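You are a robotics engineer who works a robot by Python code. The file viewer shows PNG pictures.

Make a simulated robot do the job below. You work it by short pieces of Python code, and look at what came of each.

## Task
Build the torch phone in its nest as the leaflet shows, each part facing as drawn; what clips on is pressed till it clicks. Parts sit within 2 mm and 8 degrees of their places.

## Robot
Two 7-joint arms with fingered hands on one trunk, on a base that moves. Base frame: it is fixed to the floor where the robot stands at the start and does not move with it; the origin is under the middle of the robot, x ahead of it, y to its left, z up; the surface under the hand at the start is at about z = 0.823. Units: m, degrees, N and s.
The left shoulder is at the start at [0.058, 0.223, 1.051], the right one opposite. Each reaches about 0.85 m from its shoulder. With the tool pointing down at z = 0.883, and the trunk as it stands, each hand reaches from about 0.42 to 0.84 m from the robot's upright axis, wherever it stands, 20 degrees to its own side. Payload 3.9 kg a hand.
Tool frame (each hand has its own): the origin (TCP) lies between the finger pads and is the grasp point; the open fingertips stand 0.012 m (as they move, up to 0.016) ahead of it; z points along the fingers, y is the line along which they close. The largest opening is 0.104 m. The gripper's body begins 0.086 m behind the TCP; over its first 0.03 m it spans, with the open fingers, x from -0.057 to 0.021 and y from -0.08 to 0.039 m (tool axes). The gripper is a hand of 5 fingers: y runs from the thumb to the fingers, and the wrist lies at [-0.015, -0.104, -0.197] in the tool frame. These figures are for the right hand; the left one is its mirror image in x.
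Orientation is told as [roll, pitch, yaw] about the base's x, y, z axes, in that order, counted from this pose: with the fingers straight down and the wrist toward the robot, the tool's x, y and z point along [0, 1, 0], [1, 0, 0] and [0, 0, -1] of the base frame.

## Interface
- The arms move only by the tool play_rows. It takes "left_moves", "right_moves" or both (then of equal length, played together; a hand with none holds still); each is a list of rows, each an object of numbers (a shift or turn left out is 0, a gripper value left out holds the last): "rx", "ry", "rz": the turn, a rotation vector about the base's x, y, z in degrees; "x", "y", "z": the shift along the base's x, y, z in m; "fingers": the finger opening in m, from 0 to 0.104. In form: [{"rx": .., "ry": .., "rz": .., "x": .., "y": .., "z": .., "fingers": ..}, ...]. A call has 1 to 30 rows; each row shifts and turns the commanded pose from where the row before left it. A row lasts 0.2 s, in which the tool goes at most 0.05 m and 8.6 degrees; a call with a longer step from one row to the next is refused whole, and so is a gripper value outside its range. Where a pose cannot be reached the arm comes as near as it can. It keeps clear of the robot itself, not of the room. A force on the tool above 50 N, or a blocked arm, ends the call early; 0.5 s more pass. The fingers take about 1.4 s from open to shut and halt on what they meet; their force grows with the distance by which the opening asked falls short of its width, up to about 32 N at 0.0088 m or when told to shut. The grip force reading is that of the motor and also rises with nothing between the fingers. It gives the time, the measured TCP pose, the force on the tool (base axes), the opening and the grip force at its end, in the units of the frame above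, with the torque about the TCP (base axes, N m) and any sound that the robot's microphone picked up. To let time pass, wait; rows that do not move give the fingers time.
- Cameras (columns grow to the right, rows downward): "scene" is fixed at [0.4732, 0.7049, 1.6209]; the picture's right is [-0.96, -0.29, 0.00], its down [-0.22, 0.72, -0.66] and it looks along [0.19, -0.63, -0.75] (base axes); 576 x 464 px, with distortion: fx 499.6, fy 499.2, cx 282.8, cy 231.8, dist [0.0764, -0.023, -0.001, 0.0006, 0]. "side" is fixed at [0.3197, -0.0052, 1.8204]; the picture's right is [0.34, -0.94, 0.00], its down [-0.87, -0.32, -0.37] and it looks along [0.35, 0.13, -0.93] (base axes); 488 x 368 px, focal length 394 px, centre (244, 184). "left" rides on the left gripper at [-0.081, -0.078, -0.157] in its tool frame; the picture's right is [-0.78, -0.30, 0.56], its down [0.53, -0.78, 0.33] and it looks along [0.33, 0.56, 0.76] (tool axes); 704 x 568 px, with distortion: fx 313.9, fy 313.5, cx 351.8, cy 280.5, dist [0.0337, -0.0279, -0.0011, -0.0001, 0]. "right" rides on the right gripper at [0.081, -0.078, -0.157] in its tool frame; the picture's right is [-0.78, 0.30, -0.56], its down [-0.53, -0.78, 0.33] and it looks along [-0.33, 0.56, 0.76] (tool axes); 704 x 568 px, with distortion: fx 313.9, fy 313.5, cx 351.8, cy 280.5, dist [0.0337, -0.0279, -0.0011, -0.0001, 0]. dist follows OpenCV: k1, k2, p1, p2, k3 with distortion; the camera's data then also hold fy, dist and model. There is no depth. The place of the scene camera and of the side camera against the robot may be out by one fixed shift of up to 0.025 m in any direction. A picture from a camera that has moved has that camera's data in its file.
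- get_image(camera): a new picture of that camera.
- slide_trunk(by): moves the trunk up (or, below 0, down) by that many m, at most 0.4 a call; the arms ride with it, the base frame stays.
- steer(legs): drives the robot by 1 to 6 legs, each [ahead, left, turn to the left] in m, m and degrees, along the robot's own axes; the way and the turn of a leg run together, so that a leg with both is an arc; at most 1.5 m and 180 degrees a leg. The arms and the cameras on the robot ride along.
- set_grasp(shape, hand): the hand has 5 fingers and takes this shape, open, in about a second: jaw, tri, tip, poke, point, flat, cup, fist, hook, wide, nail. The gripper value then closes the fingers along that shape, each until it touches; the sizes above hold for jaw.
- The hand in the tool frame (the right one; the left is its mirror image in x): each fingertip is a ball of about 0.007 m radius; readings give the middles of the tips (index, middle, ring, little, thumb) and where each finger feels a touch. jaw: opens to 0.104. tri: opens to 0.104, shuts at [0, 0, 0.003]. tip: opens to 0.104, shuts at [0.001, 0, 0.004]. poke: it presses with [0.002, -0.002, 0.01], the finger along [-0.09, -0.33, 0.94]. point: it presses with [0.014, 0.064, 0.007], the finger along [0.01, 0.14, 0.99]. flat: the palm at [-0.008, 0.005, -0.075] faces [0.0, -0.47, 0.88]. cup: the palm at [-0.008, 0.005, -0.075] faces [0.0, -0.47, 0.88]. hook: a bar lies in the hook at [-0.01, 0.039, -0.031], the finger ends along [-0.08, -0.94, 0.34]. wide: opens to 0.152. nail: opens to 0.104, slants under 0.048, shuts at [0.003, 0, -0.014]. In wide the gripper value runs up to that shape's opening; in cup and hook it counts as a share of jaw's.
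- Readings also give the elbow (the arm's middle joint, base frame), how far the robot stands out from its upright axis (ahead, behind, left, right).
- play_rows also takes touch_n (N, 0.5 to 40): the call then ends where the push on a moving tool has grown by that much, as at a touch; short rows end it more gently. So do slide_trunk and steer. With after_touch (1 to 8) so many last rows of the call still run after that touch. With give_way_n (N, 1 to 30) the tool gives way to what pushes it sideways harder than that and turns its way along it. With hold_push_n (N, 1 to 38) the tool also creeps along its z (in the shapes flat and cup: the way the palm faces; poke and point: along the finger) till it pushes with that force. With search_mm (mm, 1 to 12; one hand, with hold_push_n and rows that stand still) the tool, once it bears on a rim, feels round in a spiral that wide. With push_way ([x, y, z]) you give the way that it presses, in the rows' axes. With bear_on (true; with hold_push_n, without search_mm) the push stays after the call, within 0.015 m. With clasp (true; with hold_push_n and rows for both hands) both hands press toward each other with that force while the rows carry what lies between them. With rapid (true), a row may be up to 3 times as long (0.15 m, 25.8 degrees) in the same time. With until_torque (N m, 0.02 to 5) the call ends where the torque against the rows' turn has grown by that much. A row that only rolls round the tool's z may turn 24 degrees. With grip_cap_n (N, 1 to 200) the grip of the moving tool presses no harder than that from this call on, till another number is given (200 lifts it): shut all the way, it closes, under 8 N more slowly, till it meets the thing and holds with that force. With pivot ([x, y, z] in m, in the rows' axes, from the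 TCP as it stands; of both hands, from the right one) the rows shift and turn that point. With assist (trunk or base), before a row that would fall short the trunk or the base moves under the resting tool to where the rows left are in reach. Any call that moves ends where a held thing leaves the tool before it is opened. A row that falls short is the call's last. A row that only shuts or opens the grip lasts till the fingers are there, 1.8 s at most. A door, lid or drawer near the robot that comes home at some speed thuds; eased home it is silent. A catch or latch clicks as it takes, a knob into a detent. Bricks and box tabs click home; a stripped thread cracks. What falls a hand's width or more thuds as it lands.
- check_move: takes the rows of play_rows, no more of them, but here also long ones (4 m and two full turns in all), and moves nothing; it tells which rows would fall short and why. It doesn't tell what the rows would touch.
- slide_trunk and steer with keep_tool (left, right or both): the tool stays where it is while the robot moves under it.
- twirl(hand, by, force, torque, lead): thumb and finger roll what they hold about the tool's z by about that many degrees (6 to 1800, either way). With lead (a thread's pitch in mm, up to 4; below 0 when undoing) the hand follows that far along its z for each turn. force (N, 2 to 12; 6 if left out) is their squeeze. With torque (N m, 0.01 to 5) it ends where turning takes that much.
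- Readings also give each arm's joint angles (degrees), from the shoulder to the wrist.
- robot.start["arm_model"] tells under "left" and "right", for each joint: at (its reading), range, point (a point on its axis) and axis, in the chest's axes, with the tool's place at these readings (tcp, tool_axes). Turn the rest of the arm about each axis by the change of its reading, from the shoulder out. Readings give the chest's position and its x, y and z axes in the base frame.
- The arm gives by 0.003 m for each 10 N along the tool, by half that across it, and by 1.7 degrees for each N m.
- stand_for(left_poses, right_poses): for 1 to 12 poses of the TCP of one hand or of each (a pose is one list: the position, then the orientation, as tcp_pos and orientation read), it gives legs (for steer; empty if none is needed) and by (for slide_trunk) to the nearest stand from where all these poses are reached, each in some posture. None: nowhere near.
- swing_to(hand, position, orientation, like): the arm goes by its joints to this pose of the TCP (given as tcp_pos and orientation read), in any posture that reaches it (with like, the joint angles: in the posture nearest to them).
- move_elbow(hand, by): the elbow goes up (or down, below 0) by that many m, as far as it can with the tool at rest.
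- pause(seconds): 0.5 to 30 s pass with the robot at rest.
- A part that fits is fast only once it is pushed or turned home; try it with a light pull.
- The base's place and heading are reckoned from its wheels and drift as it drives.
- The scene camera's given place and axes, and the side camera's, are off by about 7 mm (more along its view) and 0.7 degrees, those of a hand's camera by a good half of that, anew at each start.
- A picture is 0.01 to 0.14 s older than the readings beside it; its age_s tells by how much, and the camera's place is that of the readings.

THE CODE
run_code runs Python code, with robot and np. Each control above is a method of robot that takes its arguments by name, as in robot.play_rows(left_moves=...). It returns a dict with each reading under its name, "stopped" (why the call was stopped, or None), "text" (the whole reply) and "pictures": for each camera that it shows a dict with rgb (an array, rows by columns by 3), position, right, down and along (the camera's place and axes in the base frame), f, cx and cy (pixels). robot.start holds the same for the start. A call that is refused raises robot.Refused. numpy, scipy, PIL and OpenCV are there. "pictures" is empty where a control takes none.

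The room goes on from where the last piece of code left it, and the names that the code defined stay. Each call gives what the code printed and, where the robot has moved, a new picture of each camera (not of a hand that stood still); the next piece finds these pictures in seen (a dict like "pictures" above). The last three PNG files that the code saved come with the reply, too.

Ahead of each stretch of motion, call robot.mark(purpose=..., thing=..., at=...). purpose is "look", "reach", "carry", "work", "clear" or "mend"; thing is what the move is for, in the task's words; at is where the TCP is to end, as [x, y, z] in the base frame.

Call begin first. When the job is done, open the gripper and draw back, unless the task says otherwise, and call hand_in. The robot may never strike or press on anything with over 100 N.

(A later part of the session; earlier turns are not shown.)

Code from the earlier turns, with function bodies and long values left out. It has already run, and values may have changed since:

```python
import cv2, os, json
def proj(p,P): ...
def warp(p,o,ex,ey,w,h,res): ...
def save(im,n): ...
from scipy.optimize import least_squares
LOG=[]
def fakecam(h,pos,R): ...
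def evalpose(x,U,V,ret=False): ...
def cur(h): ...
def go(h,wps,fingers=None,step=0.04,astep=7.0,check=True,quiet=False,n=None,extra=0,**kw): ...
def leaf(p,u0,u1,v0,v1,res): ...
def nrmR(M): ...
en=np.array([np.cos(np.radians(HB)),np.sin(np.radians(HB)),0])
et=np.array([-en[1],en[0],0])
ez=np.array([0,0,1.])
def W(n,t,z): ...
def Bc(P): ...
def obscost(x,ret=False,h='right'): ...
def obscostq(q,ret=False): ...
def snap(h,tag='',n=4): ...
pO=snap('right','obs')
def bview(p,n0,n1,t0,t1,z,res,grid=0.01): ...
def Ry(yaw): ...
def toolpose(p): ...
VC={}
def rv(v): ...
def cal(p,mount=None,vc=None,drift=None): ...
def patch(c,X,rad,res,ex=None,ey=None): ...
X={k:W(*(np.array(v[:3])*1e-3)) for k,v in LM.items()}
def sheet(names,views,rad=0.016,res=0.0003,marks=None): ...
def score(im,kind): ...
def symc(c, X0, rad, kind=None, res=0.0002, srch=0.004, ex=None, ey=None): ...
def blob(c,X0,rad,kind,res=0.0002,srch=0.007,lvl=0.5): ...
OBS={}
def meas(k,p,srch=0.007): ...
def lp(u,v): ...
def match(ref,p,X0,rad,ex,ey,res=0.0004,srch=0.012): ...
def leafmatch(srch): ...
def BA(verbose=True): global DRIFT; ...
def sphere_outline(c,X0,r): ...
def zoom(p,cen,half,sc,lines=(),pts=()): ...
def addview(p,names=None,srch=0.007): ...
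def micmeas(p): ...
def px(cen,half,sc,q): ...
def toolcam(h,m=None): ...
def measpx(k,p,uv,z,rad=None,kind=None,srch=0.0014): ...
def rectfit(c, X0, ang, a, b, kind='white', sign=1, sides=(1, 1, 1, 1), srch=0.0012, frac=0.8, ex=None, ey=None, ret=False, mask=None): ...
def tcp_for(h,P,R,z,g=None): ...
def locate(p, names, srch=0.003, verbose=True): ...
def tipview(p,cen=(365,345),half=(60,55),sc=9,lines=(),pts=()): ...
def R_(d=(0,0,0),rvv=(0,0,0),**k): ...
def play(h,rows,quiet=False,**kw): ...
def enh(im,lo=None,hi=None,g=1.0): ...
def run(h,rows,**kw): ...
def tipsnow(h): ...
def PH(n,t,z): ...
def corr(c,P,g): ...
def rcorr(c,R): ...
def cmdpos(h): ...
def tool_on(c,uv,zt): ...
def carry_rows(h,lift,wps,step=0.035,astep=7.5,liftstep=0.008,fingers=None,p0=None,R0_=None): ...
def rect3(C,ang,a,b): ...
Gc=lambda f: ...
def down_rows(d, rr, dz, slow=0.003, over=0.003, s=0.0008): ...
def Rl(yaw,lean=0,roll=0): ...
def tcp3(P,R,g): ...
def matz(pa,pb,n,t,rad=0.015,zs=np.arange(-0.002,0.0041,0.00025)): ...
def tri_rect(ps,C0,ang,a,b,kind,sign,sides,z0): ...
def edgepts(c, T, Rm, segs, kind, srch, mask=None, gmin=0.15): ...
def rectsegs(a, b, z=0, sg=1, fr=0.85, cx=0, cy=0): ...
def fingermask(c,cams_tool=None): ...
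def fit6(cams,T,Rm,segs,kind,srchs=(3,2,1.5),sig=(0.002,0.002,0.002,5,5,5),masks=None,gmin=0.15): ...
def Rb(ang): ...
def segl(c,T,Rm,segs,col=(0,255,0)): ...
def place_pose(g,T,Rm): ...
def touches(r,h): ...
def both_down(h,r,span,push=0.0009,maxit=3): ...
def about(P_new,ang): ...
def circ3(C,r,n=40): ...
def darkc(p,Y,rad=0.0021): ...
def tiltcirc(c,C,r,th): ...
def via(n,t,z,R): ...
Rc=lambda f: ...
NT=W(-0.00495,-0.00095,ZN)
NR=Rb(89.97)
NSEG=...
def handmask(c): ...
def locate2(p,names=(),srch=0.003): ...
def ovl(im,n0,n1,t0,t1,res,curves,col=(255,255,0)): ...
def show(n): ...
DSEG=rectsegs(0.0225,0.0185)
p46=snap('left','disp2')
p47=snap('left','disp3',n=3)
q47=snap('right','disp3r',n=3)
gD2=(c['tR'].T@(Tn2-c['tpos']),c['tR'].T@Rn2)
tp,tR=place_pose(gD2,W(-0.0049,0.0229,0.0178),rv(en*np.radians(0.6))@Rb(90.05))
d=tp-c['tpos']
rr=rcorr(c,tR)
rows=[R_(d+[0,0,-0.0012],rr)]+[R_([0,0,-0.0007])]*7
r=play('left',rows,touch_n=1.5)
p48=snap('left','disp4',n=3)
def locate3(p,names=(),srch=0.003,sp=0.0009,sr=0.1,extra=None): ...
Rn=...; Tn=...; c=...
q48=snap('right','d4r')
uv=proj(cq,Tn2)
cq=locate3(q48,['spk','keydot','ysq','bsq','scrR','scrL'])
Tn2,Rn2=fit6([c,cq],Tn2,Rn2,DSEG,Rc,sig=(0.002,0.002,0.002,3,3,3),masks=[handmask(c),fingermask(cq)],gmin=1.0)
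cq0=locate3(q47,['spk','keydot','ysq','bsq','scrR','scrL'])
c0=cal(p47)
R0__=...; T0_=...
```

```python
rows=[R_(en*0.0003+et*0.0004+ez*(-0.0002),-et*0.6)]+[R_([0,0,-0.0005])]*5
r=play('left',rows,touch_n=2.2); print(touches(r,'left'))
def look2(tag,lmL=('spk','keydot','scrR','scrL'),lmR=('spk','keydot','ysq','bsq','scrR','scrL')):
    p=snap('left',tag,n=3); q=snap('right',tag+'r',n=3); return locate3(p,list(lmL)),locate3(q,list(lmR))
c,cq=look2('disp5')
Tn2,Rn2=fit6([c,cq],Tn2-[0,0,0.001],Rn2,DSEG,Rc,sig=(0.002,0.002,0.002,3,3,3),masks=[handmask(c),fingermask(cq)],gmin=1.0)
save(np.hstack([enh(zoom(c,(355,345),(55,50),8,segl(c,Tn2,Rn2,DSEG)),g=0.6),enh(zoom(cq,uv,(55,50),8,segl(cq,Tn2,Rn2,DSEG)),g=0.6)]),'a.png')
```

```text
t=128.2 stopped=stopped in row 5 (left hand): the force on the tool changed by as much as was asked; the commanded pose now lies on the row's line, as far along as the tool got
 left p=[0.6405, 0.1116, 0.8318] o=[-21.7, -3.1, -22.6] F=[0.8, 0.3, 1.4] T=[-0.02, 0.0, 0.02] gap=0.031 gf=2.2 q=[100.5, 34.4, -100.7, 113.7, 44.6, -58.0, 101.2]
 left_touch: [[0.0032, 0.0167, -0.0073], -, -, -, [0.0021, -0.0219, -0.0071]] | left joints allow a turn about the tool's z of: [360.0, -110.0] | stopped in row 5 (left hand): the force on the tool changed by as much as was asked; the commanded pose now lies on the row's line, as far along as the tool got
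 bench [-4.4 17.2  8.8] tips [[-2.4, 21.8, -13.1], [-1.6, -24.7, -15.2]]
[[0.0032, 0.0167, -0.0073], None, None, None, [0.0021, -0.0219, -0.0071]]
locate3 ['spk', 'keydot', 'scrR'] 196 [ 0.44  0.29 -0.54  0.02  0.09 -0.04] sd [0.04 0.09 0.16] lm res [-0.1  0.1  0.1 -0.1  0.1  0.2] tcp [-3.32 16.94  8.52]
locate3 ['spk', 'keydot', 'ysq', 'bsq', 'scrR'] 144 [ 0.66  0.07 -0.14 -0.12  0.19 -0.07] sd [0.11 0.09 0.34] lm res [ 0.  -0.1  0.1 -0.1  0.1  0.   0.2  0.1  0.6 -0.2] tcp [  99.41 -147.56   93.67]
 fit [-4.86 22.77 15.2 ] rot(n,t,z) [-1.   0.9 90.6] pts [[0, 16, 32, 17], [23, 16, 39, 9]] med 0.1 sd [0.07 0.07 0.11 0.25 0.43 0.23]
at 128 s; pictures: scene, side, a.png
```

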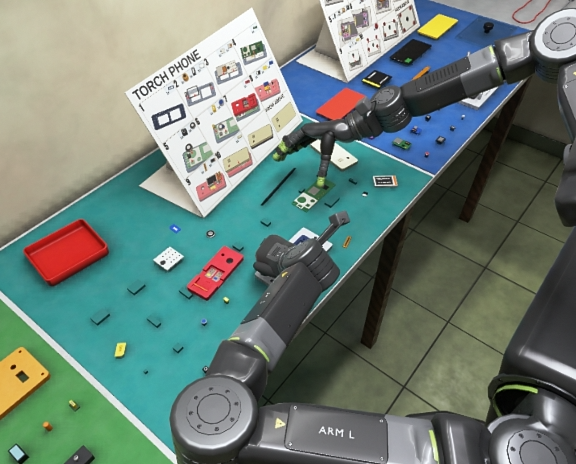

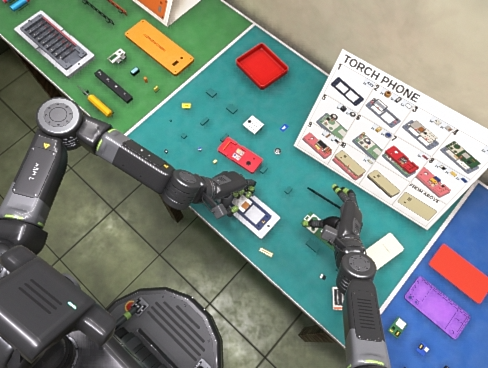

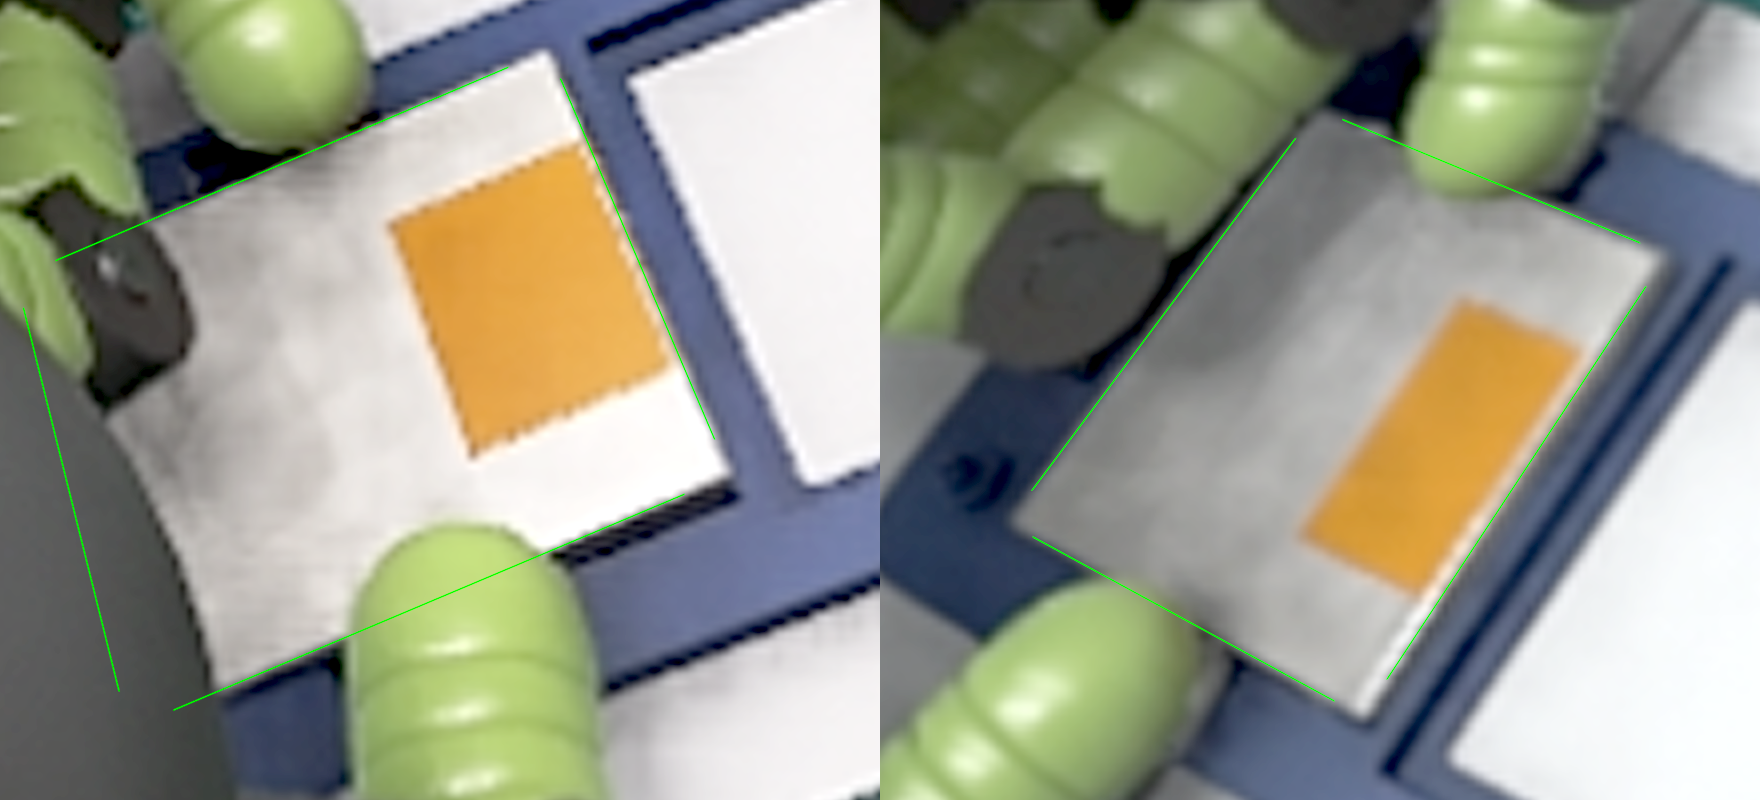

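```python
robot.mark(purpose='clear',thing='display',at=(cur('left')[0]+[0,0,0.01]).tolist())
r=play('left',[R_(fingers=0.037)]); print(touches(r,'left'))
c,cq=look2('disp6')
Tn2,Rn2=fit6([c,cq],Tn2-[0,0,0.0015],Rb(90.2),DSEG,Rc,sig=(0.002,0.002,0.002,3,3,3),masks=[handmask(c),fingermask(cq)],gmin=1.0)
save(np.hstack([enh(zoom(c,(355,345),(55,50),8,segl(c,Tn2,Rn2,DSEG)),g=0.6),enh(zoom(cq,uv,(55,50),8,segl(cq,Tn2,Rn2,DSEG)),g=0.6)]),'a.png')
```

```text
t=129.1 stopped=None
 left p=[0.6414, 0.1098, 0.8304] o=[-21.7, -3.1, -22.6] F=[0.2, 0.7, 0.4] T=[-0.03, 0.0, 0.0] gap=0.0374 gf=0.2 q=[100.4, 34.3, -100.7, 113.5, 44.6, -58.0, 101.2]
 left joints allow a turn about the tool's z of: [360.0, -110.0]
 bench [-2.9 15.9  7.4] tips [[-1.8, 25.6, -13.3], [-2.7, -28.4, -14.6]]
[None, None, None, None, None]
locate3 ['spk', 'keydot', 'scrR'] 201 [-0.66  0.08  1.04  0.01  0.13 -0.  ] sd [0.04 0.08 0.14] lm res [ 0.   0.   0.  -0.   0.   0.2] tcp [-2.74 16.47  8.51]
locate3 ['spk', 'keydot', 'ysq', 'bsq', 'scrR'] 145 [ 0.65  0.07 -0.07 -0.13  0.19 -0.07] sd [0.11 0.09 0.34] lm res [ 0.1 -0.1  0.  -0.1  0.1  0.1  0.2  0.   0.7 -0.1] tcp [  99.39 -147.52   93.85]
 fit [-4.49 22.69 13.74] rot(n,t,z) [ 0.5 -0.5 89.9] pts [[0, 18, 32, 32], [22, 29, 39, 16]] med 0.09 sd [0.05 0.07 0.1  0.24 0.35 0.21]
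at 129 s; pictures: scene, left, side, a.png
```

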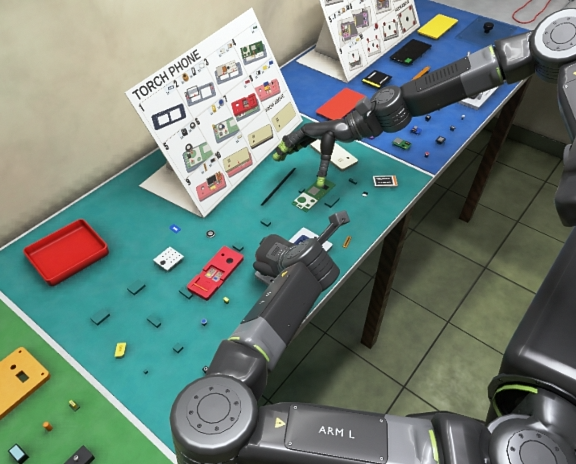

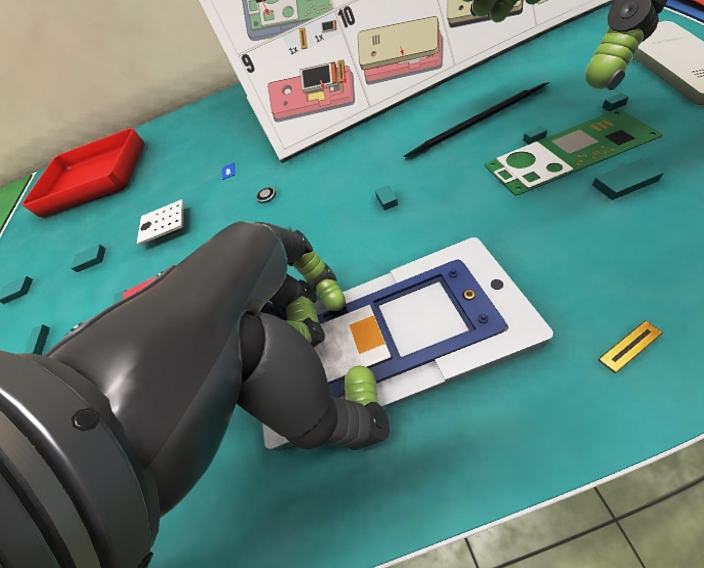

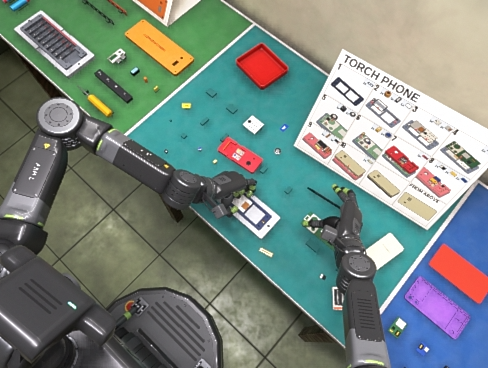

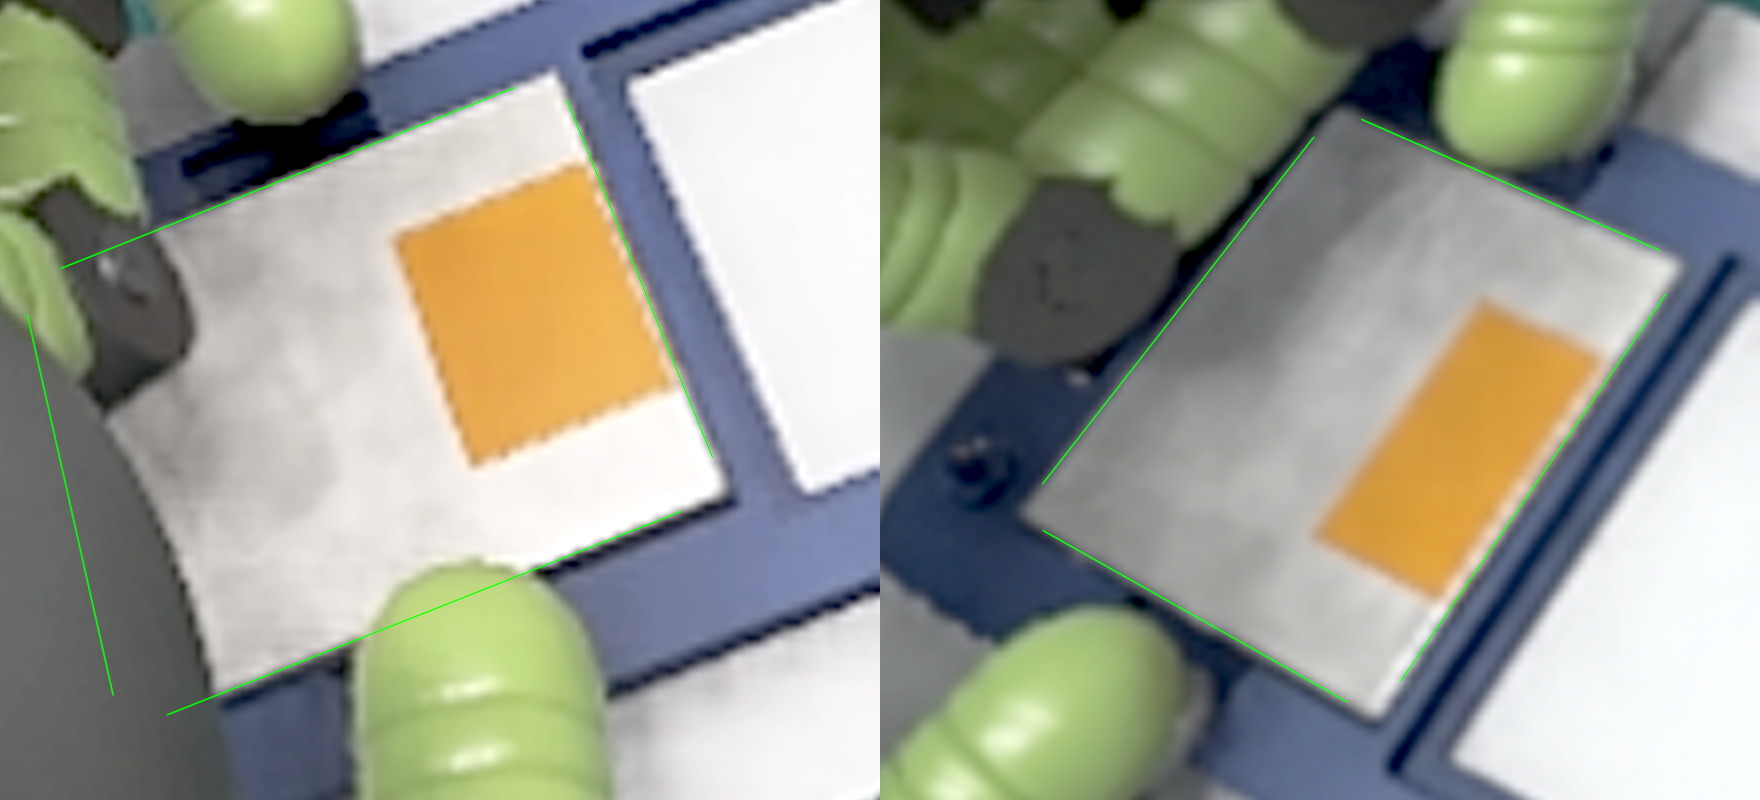

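```python
X.pop('disp_old',None); X['disp_old']=X['disp']
o=symc(c,W(-0.0045,0.008,0.0137),0.012,'orange'); print(o and (Bc(o[0])*1000,o[1]))
PK=W(0.1953,0.1591,0.0114); KSEG=rectsegs(0.02265,0.02075)
ims=[]
for cc in (c,cq,cal(p46)):
    u_=proj(cc,PK); ims.append(enh(zoom(cc,u_,(40,36),7.5,segl(cc,PK,Rb(90.07),KSEG)),g=0.7)); print(Bc(cc['position'])*1000)
save(np.hstack(ims),'a.png')
im=leaf(pO,0.5,0.76,0.1,0.4,0.0004) if False else None
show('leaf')
```

```text
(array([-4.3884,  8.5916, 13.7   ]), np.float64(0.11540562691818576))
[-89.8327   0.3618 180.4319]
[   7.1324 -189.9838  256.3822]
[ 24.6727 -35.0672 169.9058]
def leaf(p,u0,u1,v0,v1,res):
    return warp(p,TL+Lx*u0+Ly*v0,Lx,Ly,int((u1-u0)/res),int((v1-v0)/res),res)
at 129 s; pictures: a.png
```

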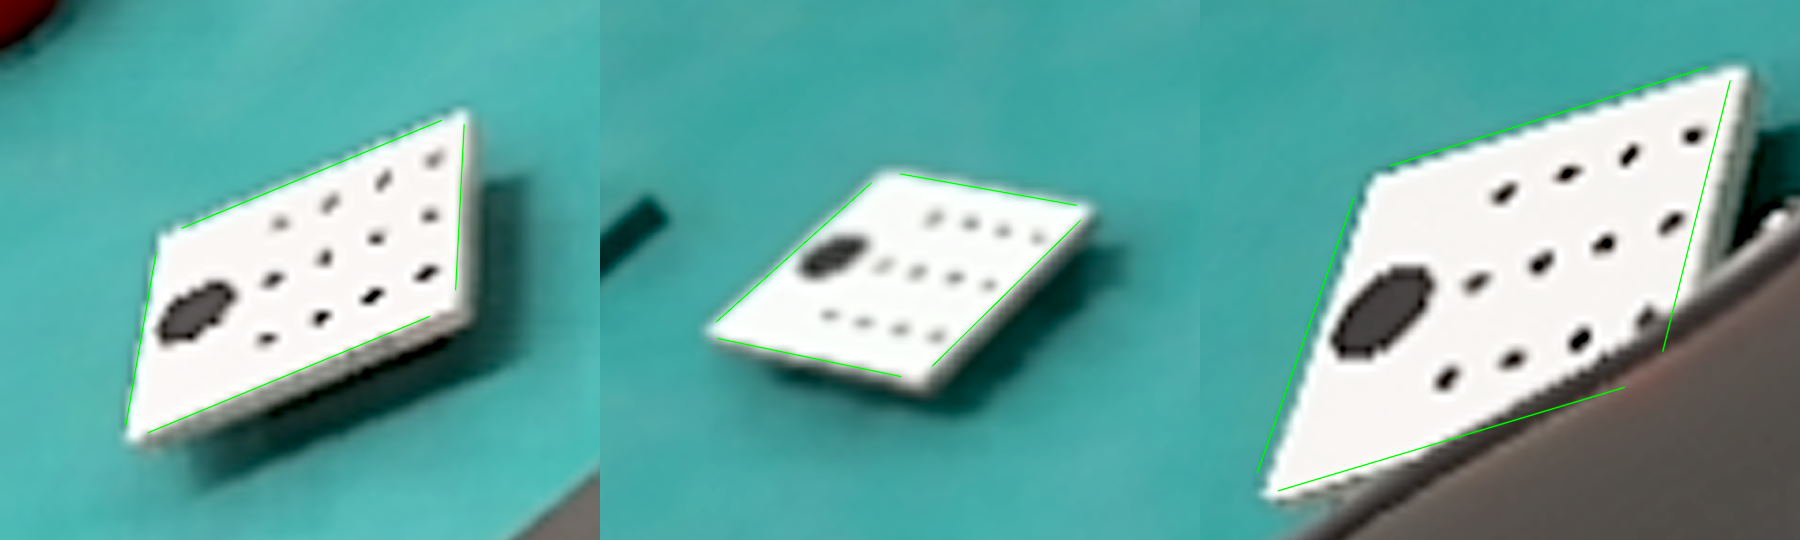

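```python
X.pop('disp')
GCN=np.array([0.0026,-0.0018,-0.0072])
Rg=Rl(0.07,0.3,-22)
tg=tcp3(PK+[0,0,0.005],Rg,GCN)
rows=carry_rows('left',0.012,[(tcp3(W(0.05,0.07,0.045),Rg,GCN),Rg),(tcp3(W(0.175,0.145,0.035),Rg,GCN),Rg),(tg,Rg)],fingers=0.044,astep=8.0,step=0.045)
robot.mark(purpose='reach',thing='keypad',at=tcp3(PK-[0,0,0.001],Rg,GCN).tolist())
r=run('left',rows)
p49=snap('left','key1'); q49=snap('right','key1r')
c=locate3(p49,['spk','keydot','ysq','bsq','scrR','scrL']); cq=locate3(q49,['spk','keydot','ysq','bsq','scrR','scrL'])
Tk,Rk=fit6([c,cq],PK,Rb(90.07),KSEG,Rc,sig=(0.002,0.002,0.001,0.01,0.01,3),masks=[handmask(c),fingermask(cq)],gmin=1.0)
print('corner at',Bc(c['tpos']+c['tR']@GCN)*1000, rcorr(c,Rg))
L=segl(c,Tk,Rk,KSEG)
for dz in (0.001,0.002,0.003): L+=[(proj(c,np.array([Tk+Rk@np.array([s,0.02075,-dz]) for s in (-0.02265+dz*4-0.004,-0.02265+dz*4-0.001)])),(255,0,0))]
save(zoom(c,(355,345),(75,65),8,L),'a.png')
```

```text
t=131.4 stopped=None
 left p=[0.878, 0.1615, 0.8337] o=[-21.8, 0.1, -22.9] F=[-0.1, 0.3, -0.7] T=[0.01, 0.03, 0.01] gap=0.0441 gf=0.1 q=[98.1, 29.7, -95.6, 59.2, 90.1, -41.7, 36.8]
 left joints allow a turn about the tool's z of: [50.0, -70.0]
 bench [195.9 154.2  10.7] tips [[-1.1, 28.8, -14.1], [-0.8, -29.9, -14.6]]
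locate3 ['spk', 'ysq'] 0 [ 0.76 -0.1  -0.44  0.   -0.01 -0.06] sd [0.05 0.08 0.25] lm res [ 0.  0. -0. -0.] tcp [197.4  154.35  10.9 ]
locate3 ['spk', 'keydot', 'ysq', 'bsq', 'scrR', 'scrL'] 244 [ 0.31  0.5   0.54 -0.05  0.17 -0.  ] sd [0.11 0.08 0.31] lm res [ 0.1 -0.2 -0.1  0.1  0.2 -0.1  0.2 -0.1  0.7 -0.1  0.6  0. ] tcp [  99.   -147.02   94.32]
 fit [195.51 158.83  11.06] rot(n,t,z) [ 0.  -0.  90.1] pts [[0, 14, 36, 33], [11, 8, 18, 15]] med 0.09 sd [0.13 0.07 0.2  0.02 0.02 0.28]
corner at [195.6396 159.4432  16.6264] [-0.3255 -0.188   0.4764]
at 131 s; pictures: scene, left, side, a.png
```

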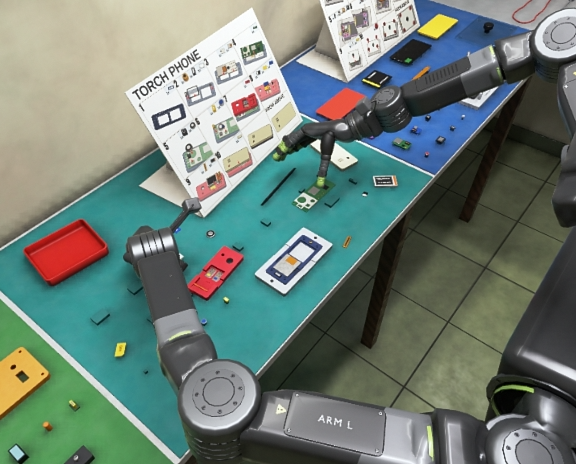

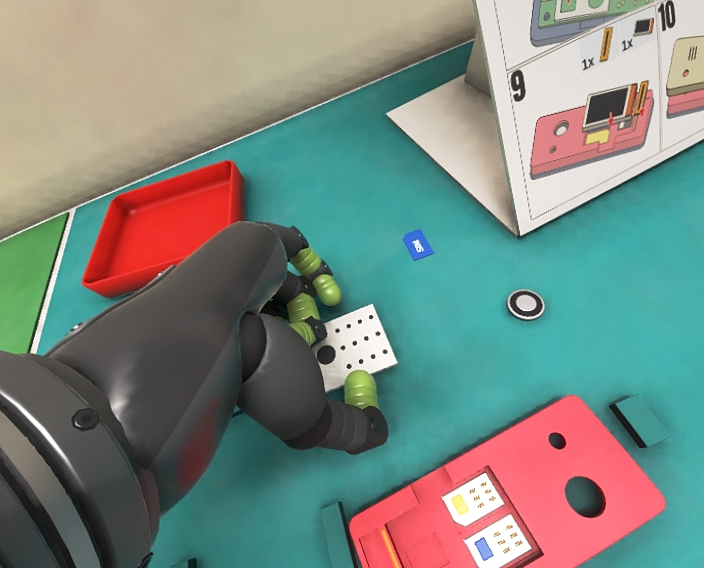

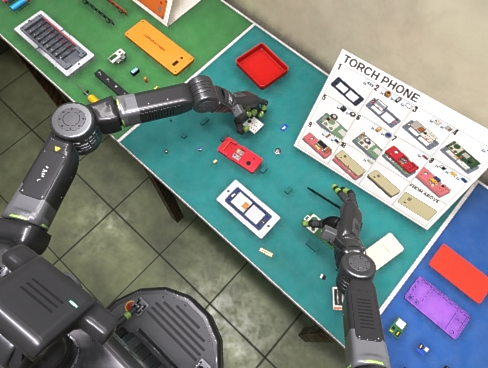

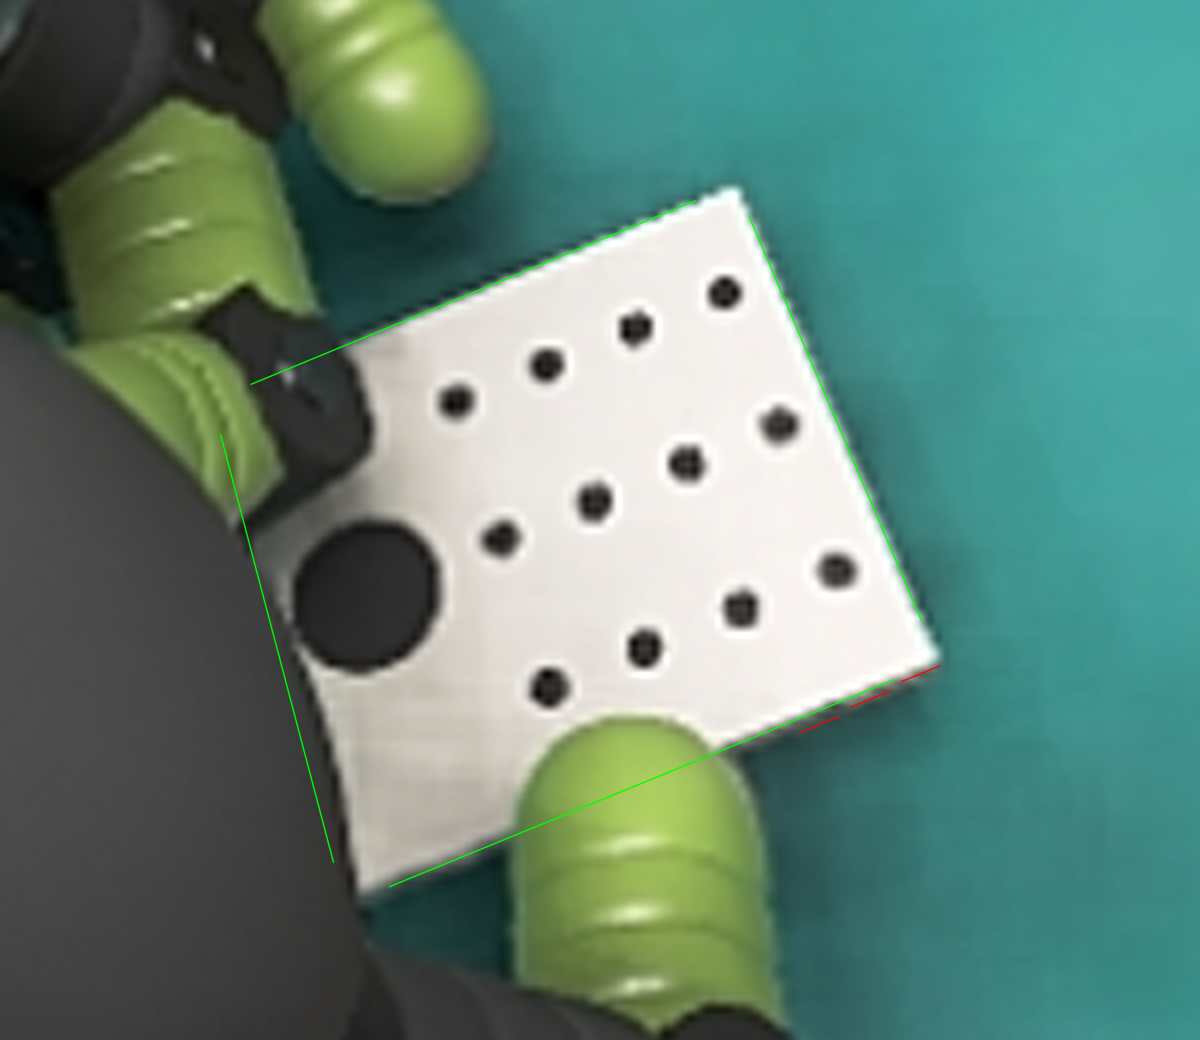

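```python
ims=[]
for p in (p47,p48,LOG[-4],p46,p49):
    cc=cal(p)
    if p['cam']!='left': continue
    im=warp(cc,W(0.1746,0.190,0.016),-et,-ez,1200,280,0.00005).copy()
    for z in range(2,16,2):
        y=int((16-z)/0.05); cv2.line(im,(0,y),(30,y),(255,0,0),1); cv2.putText(im,str(z),(32,y+4),0,0.5,(255,0,0),1)
    ims.append(im)
    pr_=im[:,700:1000,0].mean(1); print(p['tag'],pr_[::10].round())
save(np.vstack(ims),'a.png')
```

```text
disp3 [249. 255. 255. 255. 255. 255. 255. 255. 254. 232. 171. 125. 122. 134. 122.  81.  36.  17.  21.  29.  33.  34.  32.  31.  29.  28.  27.  24.]
disp4 [242. 249. 247. 246. 246. 246. 248. 252. 249. 219. 164. 126. 125. 132. 116.  76.  36.  18.  19.  26.  30.  31.  30.  29.  28.  27.  26.  24.]
disp6 [224. 247. 251. 249. 248. 249. 251. 254. 250. 219. 166. 128. 121. 125. 113.  78.  41.  20.  18.  23.  28.  30.  30.  29.  27.  26.  25.  23.]
disp2 [243. 231. 208. 180. 152. 127. 103.  82.  71.  72.  78.  84.  89.  93.  96.  96.  94.  91.  89.  87.  85.  84.  83.  82.  82.  81.  80.  80.]
key1 [234. 236. 238. 239. 238. 232. 215. 188. 157. 130. 110.  98.  89.  81.  73.  67.  62.  60.  60.  60.  60.  60.  61.  60.  60.  60.  59.  59.]
at 131 s; pictures: a.png
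```

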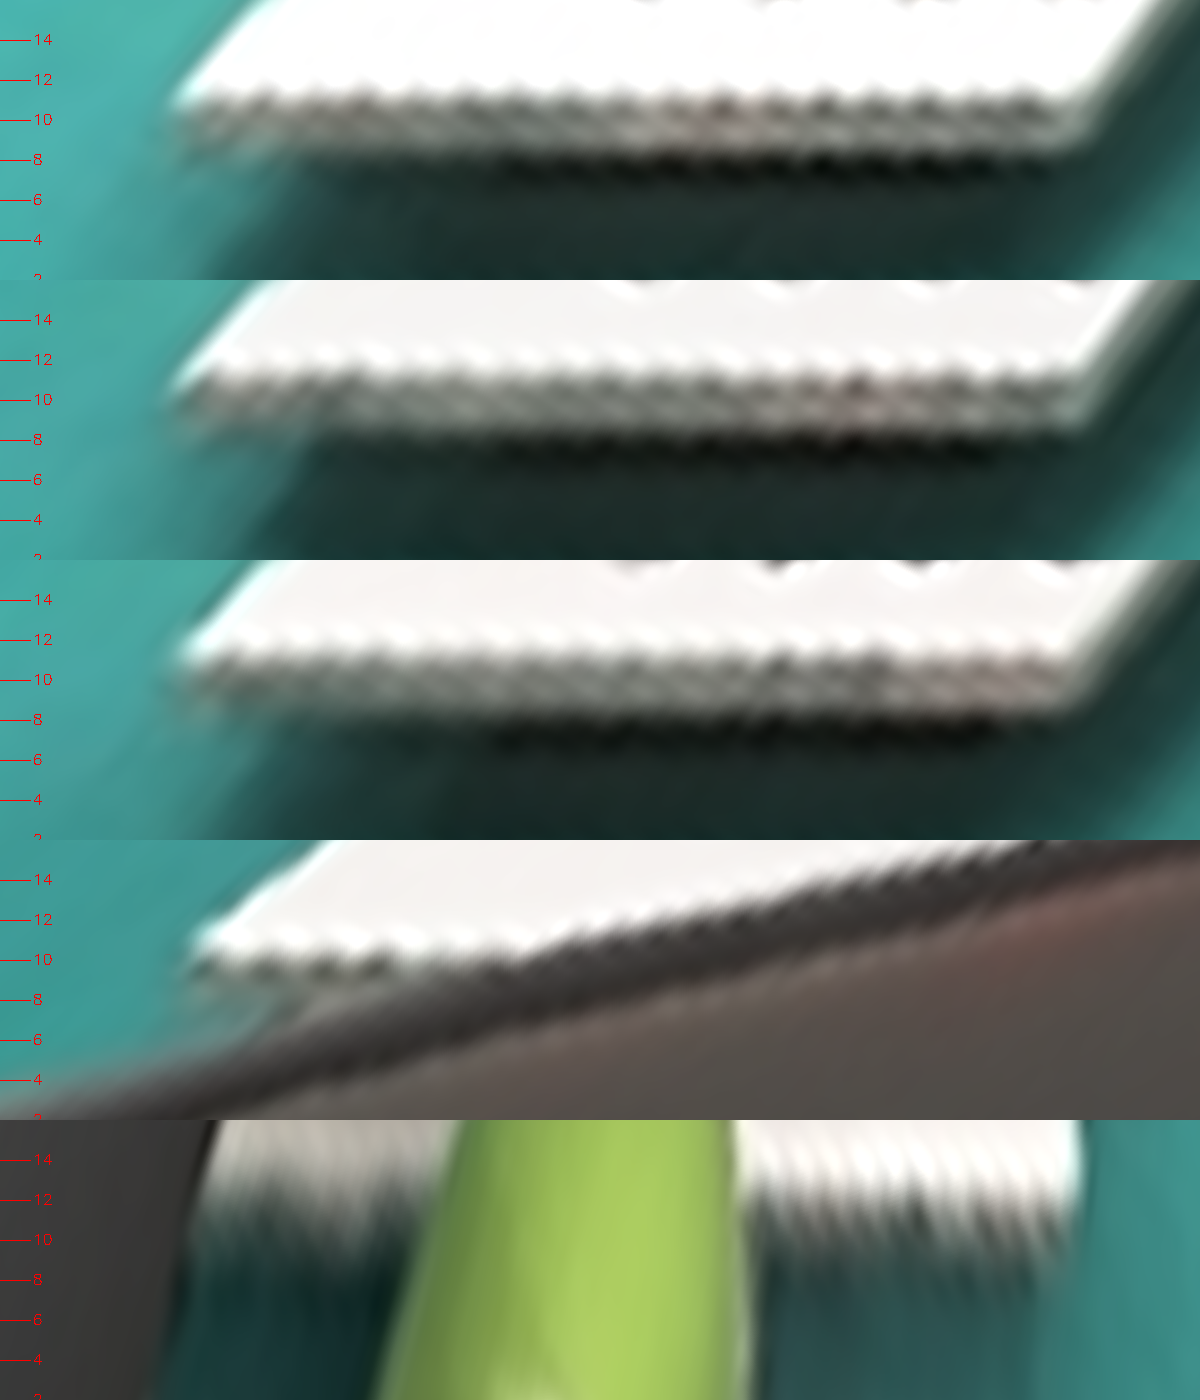

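```python
cz=c['tpos']+c['tR']@GCN
d=W(0.1954,0.1589,0.0097)-cz; print(d*1000, Bc(cmdpos('left')[0])*1000)
rr=rcorr(c,Rg)
rows=[R_([d[0],d[1],d[2]*0.6],rr),R_([0,0,d[2]*0.4]),R_(),R_(fingers=0.0)]
r=play('left',rows,grip_cap_n=2.5); print(touches(r,'left'))
p50=snap('left','key2'); c=locate3(p50,['spk','ysq','bsq'])
Tk,Rk=fit6([c],Tk,Rk,KSEG,Rc,sig=(0.002,0.002,0.0002,0.5,0.5,3),masks=[handmask(c)],gmin=1.0)
for t_ in touches(r,'left'):
    if t_: print((Bc(c['tpos']+c['tR']@np.array(t_))*1000).round(1))
save(zoom(c,(355,345),(75,65),7,segl(c,Tk,Rk,KSEG)),'a.png')
```

```text
[-0.4292 -0.4101 -6.9264] [196.3603 154.4217  10.7977]
t=133.6 stopped=None
 left p=[0.8777, 0.1602, 0.8272] o=[-21.9, -0.6, -22.4] F=[-0.7, 0.5, 1.3] T=[-0.03, 0.02, 0.0] gap=0.0351 gf=2.8 q=[97.6, 30.1, -96.1, 60.1, 88.4, -40.3, 38.6]
 left_touch: [[0.0018, 0.0202, -0.0082], -, -, -, [0.001, -0.0204, -0.0071]] | left joints allow a turn about the tool's z of: [50.0, -70.0]
 bench [196.1 152.9   4.2] tips [[-2.3, 24.3, -13.7], [-1.0, -26.7, -13.8]]
[[0.0018, 0.0202, -0.0082], None, None, None, [0.001, -0.0204, -0.0071]]
locate3 ['spk', 'ysq'] 0 [ 1.15  0.37 -0.59  0.01 -0.01 -0.02] sd [0.05 0.08 0.24] lm res [ 0.  0. -0. -0.] tcp [197.41 154.42   4.07]
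 fit [196.51 159.02  11.04] rot(n,t,z) [ 0.2 -0.  90.3] pts [[0, 15, 37, 17]] med 0.08 sd [0.2  0.07 0.4  0.78 0.52 0.33]
[217.5 159.2  11.2]
[176.9 157.9  10.1]
at 134 s; pictures: scene, left, side, a.png
```

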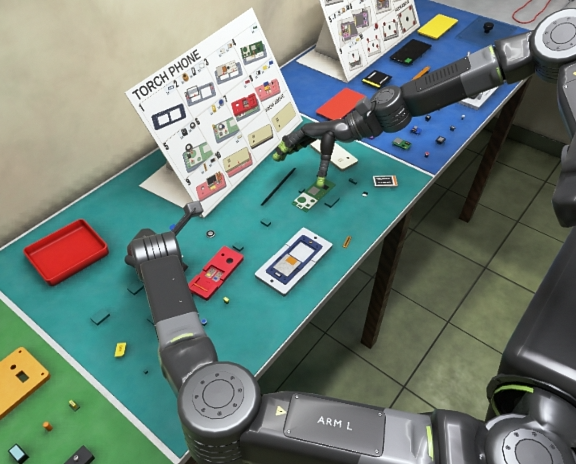

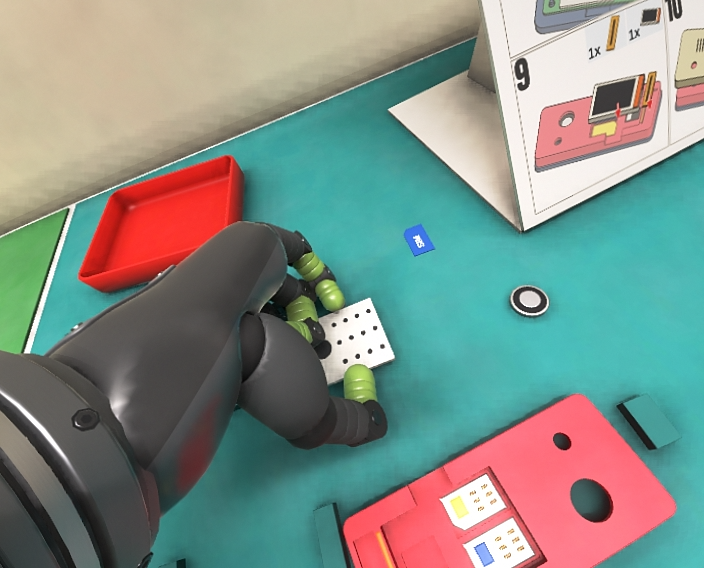

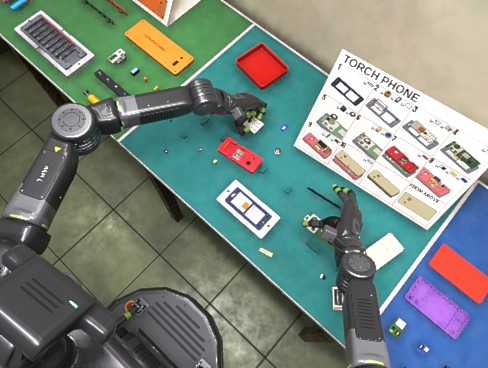

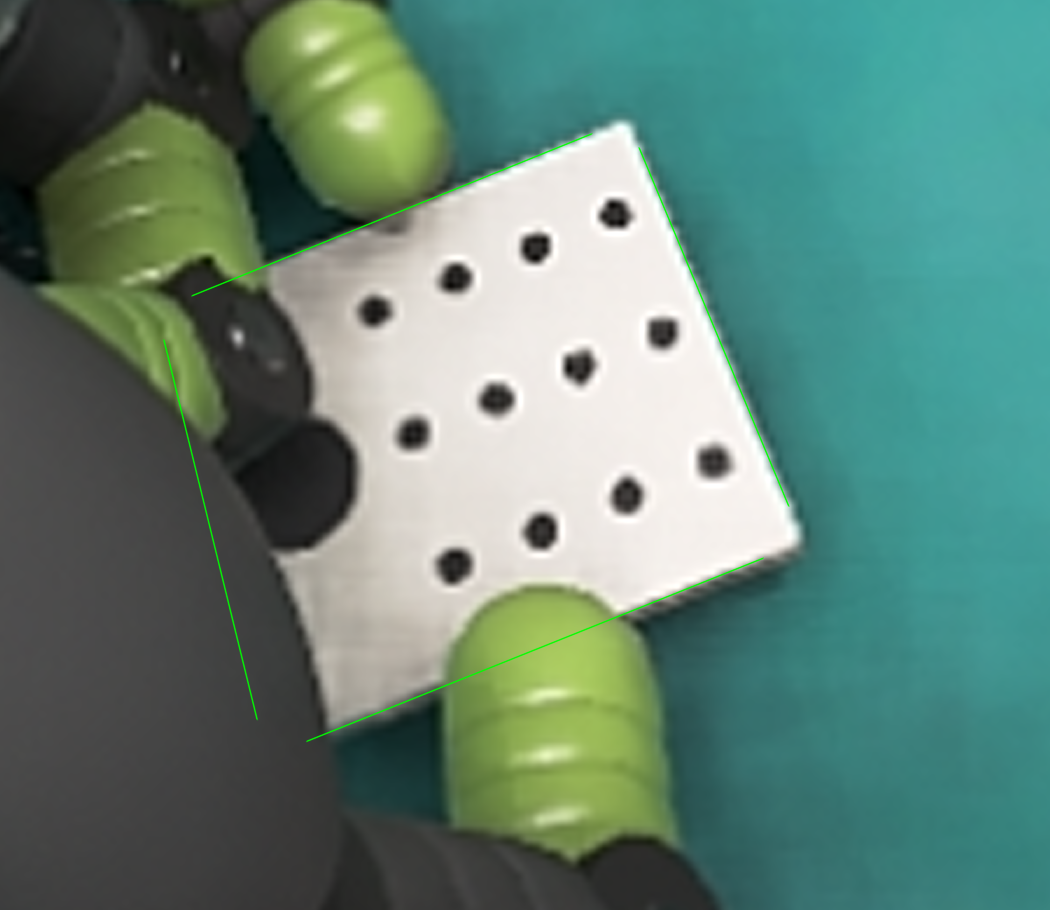

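```python
X.pop('keydot')
gK=(c['tR'].T@(Tk-c['tpos']),c['tR'].T@Rk); print(gK[0]*1000)
PKEY=W(-0.0049,-0.0250,0.0121)
tp,tR=place_pose(gK,PKEY+[0,0,0.0065],Rb(90.05))
rows=carry_rows('left',0.016,[(tp+(c['tpos']-tp)*0.1*np.array([1,1,0])+[0,0,0.008],tR),(tp,tR)],p0=c['tpos'],R0_=c['tR'],step=0.04)
print(len(rows),Bc(tp)*1000)
robot.mark(purpose='carry',thing='keypad',at=(tp-[0,0,0.0065]).tolist())
r=run('left',rows); print(touches(r,'left'))
LML=('spk','scrR','scrL','ysq','bsq'); LMR=('spk','ysq','bsq','scrR','scrL')
c,cq=look2('key3',LML,LMR)
Tn=c['tpos']+c['tR']@gK[0]; Rn=c['tR']@gK[1]; print(Bc(Tn)*1000)
Tn2,Rn2=fit6([c,cq],Tn,Rn,KSEG,Rc,sig=(0.002,0.002,0.002,3,3,3),masks=[handmask(c),fingermask(cq)],gmin=1.0)
uv=proj(cq,Tn2)
save(np.hstack([enh(zoom(c,(355,345),(55,50),8,segl(c,Tn2,Rn2,KSEG)),g=0.6),enh(zoom(cq,uv,(55,50),8,segl(cq,Tn2,Rn2,KSEG)),g=0.6)]),'a.png')
```

```text
[ 1.6684 -0.8098 -8.1942]
11 [ -3.9935 -29.6076  11.6335]
t=136.3 stopped=None
 left p=[0.6218, 0.0677, 0.8361] o=[-21.9, -0.6, -22.4] F=[-0.2, -0.8, 0.3] T=[-0.01, 0.0, -0.05] gap=0.0351 gf=2.5 q=[102.1, 25.9, -100.7, 108.8, 48.5, -60.2, 104.1]
 left_touch: [[0.0029, 0.0197, -0.0071], -, -, -, [0.0025, -0.0205, -0.0071]] | left joints allow a turn about the tool's z of: [50.0, -110.0]
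 bench [ -4.9 -30.5  13.1] tips [[-2.3, 24.3, -13.7], [-1.0, -26.7, -13.8]]
[[0.0029, 0.0197, -0.0071], None, None, None, [0.0025, -0.0205, -0.0071]]
locate3 ['spk', 'scrR'] 221 [ 0.46  0.4  -0.07 -0.04 -0.05  0.11] sd [0.06 0.08 0.22] lm res [ 0.  -0.1  0.1  0.1] tcp [ -4.05 -29.97  13.56]
locate3 ['spk', 'ysq', 'bsq', 'scrR'] 135 [ 0.89  0.42  1.51 -0.07  0.14  0.03] sd [0.12 0.1  0.34] lm res [ 0.  -0.1  0.1  0.1  0.2 -0.   0.7 -0.1] tcp [  99.26 -147.7    93.58]
[ -4.9722 -25.3643  20.5239]
 fit [ -4.99 -25.42  20.72] rot(n,t,z) [ 0.2 -0.6 90.4] pts [[0, 17, 37, 17], [21, 19, 48, 12]] med 0.13 sd [0.07 0.06 0.13 0.3  0.47 0.21]
at 136 s; pictures: scene, left, side, a.png
```

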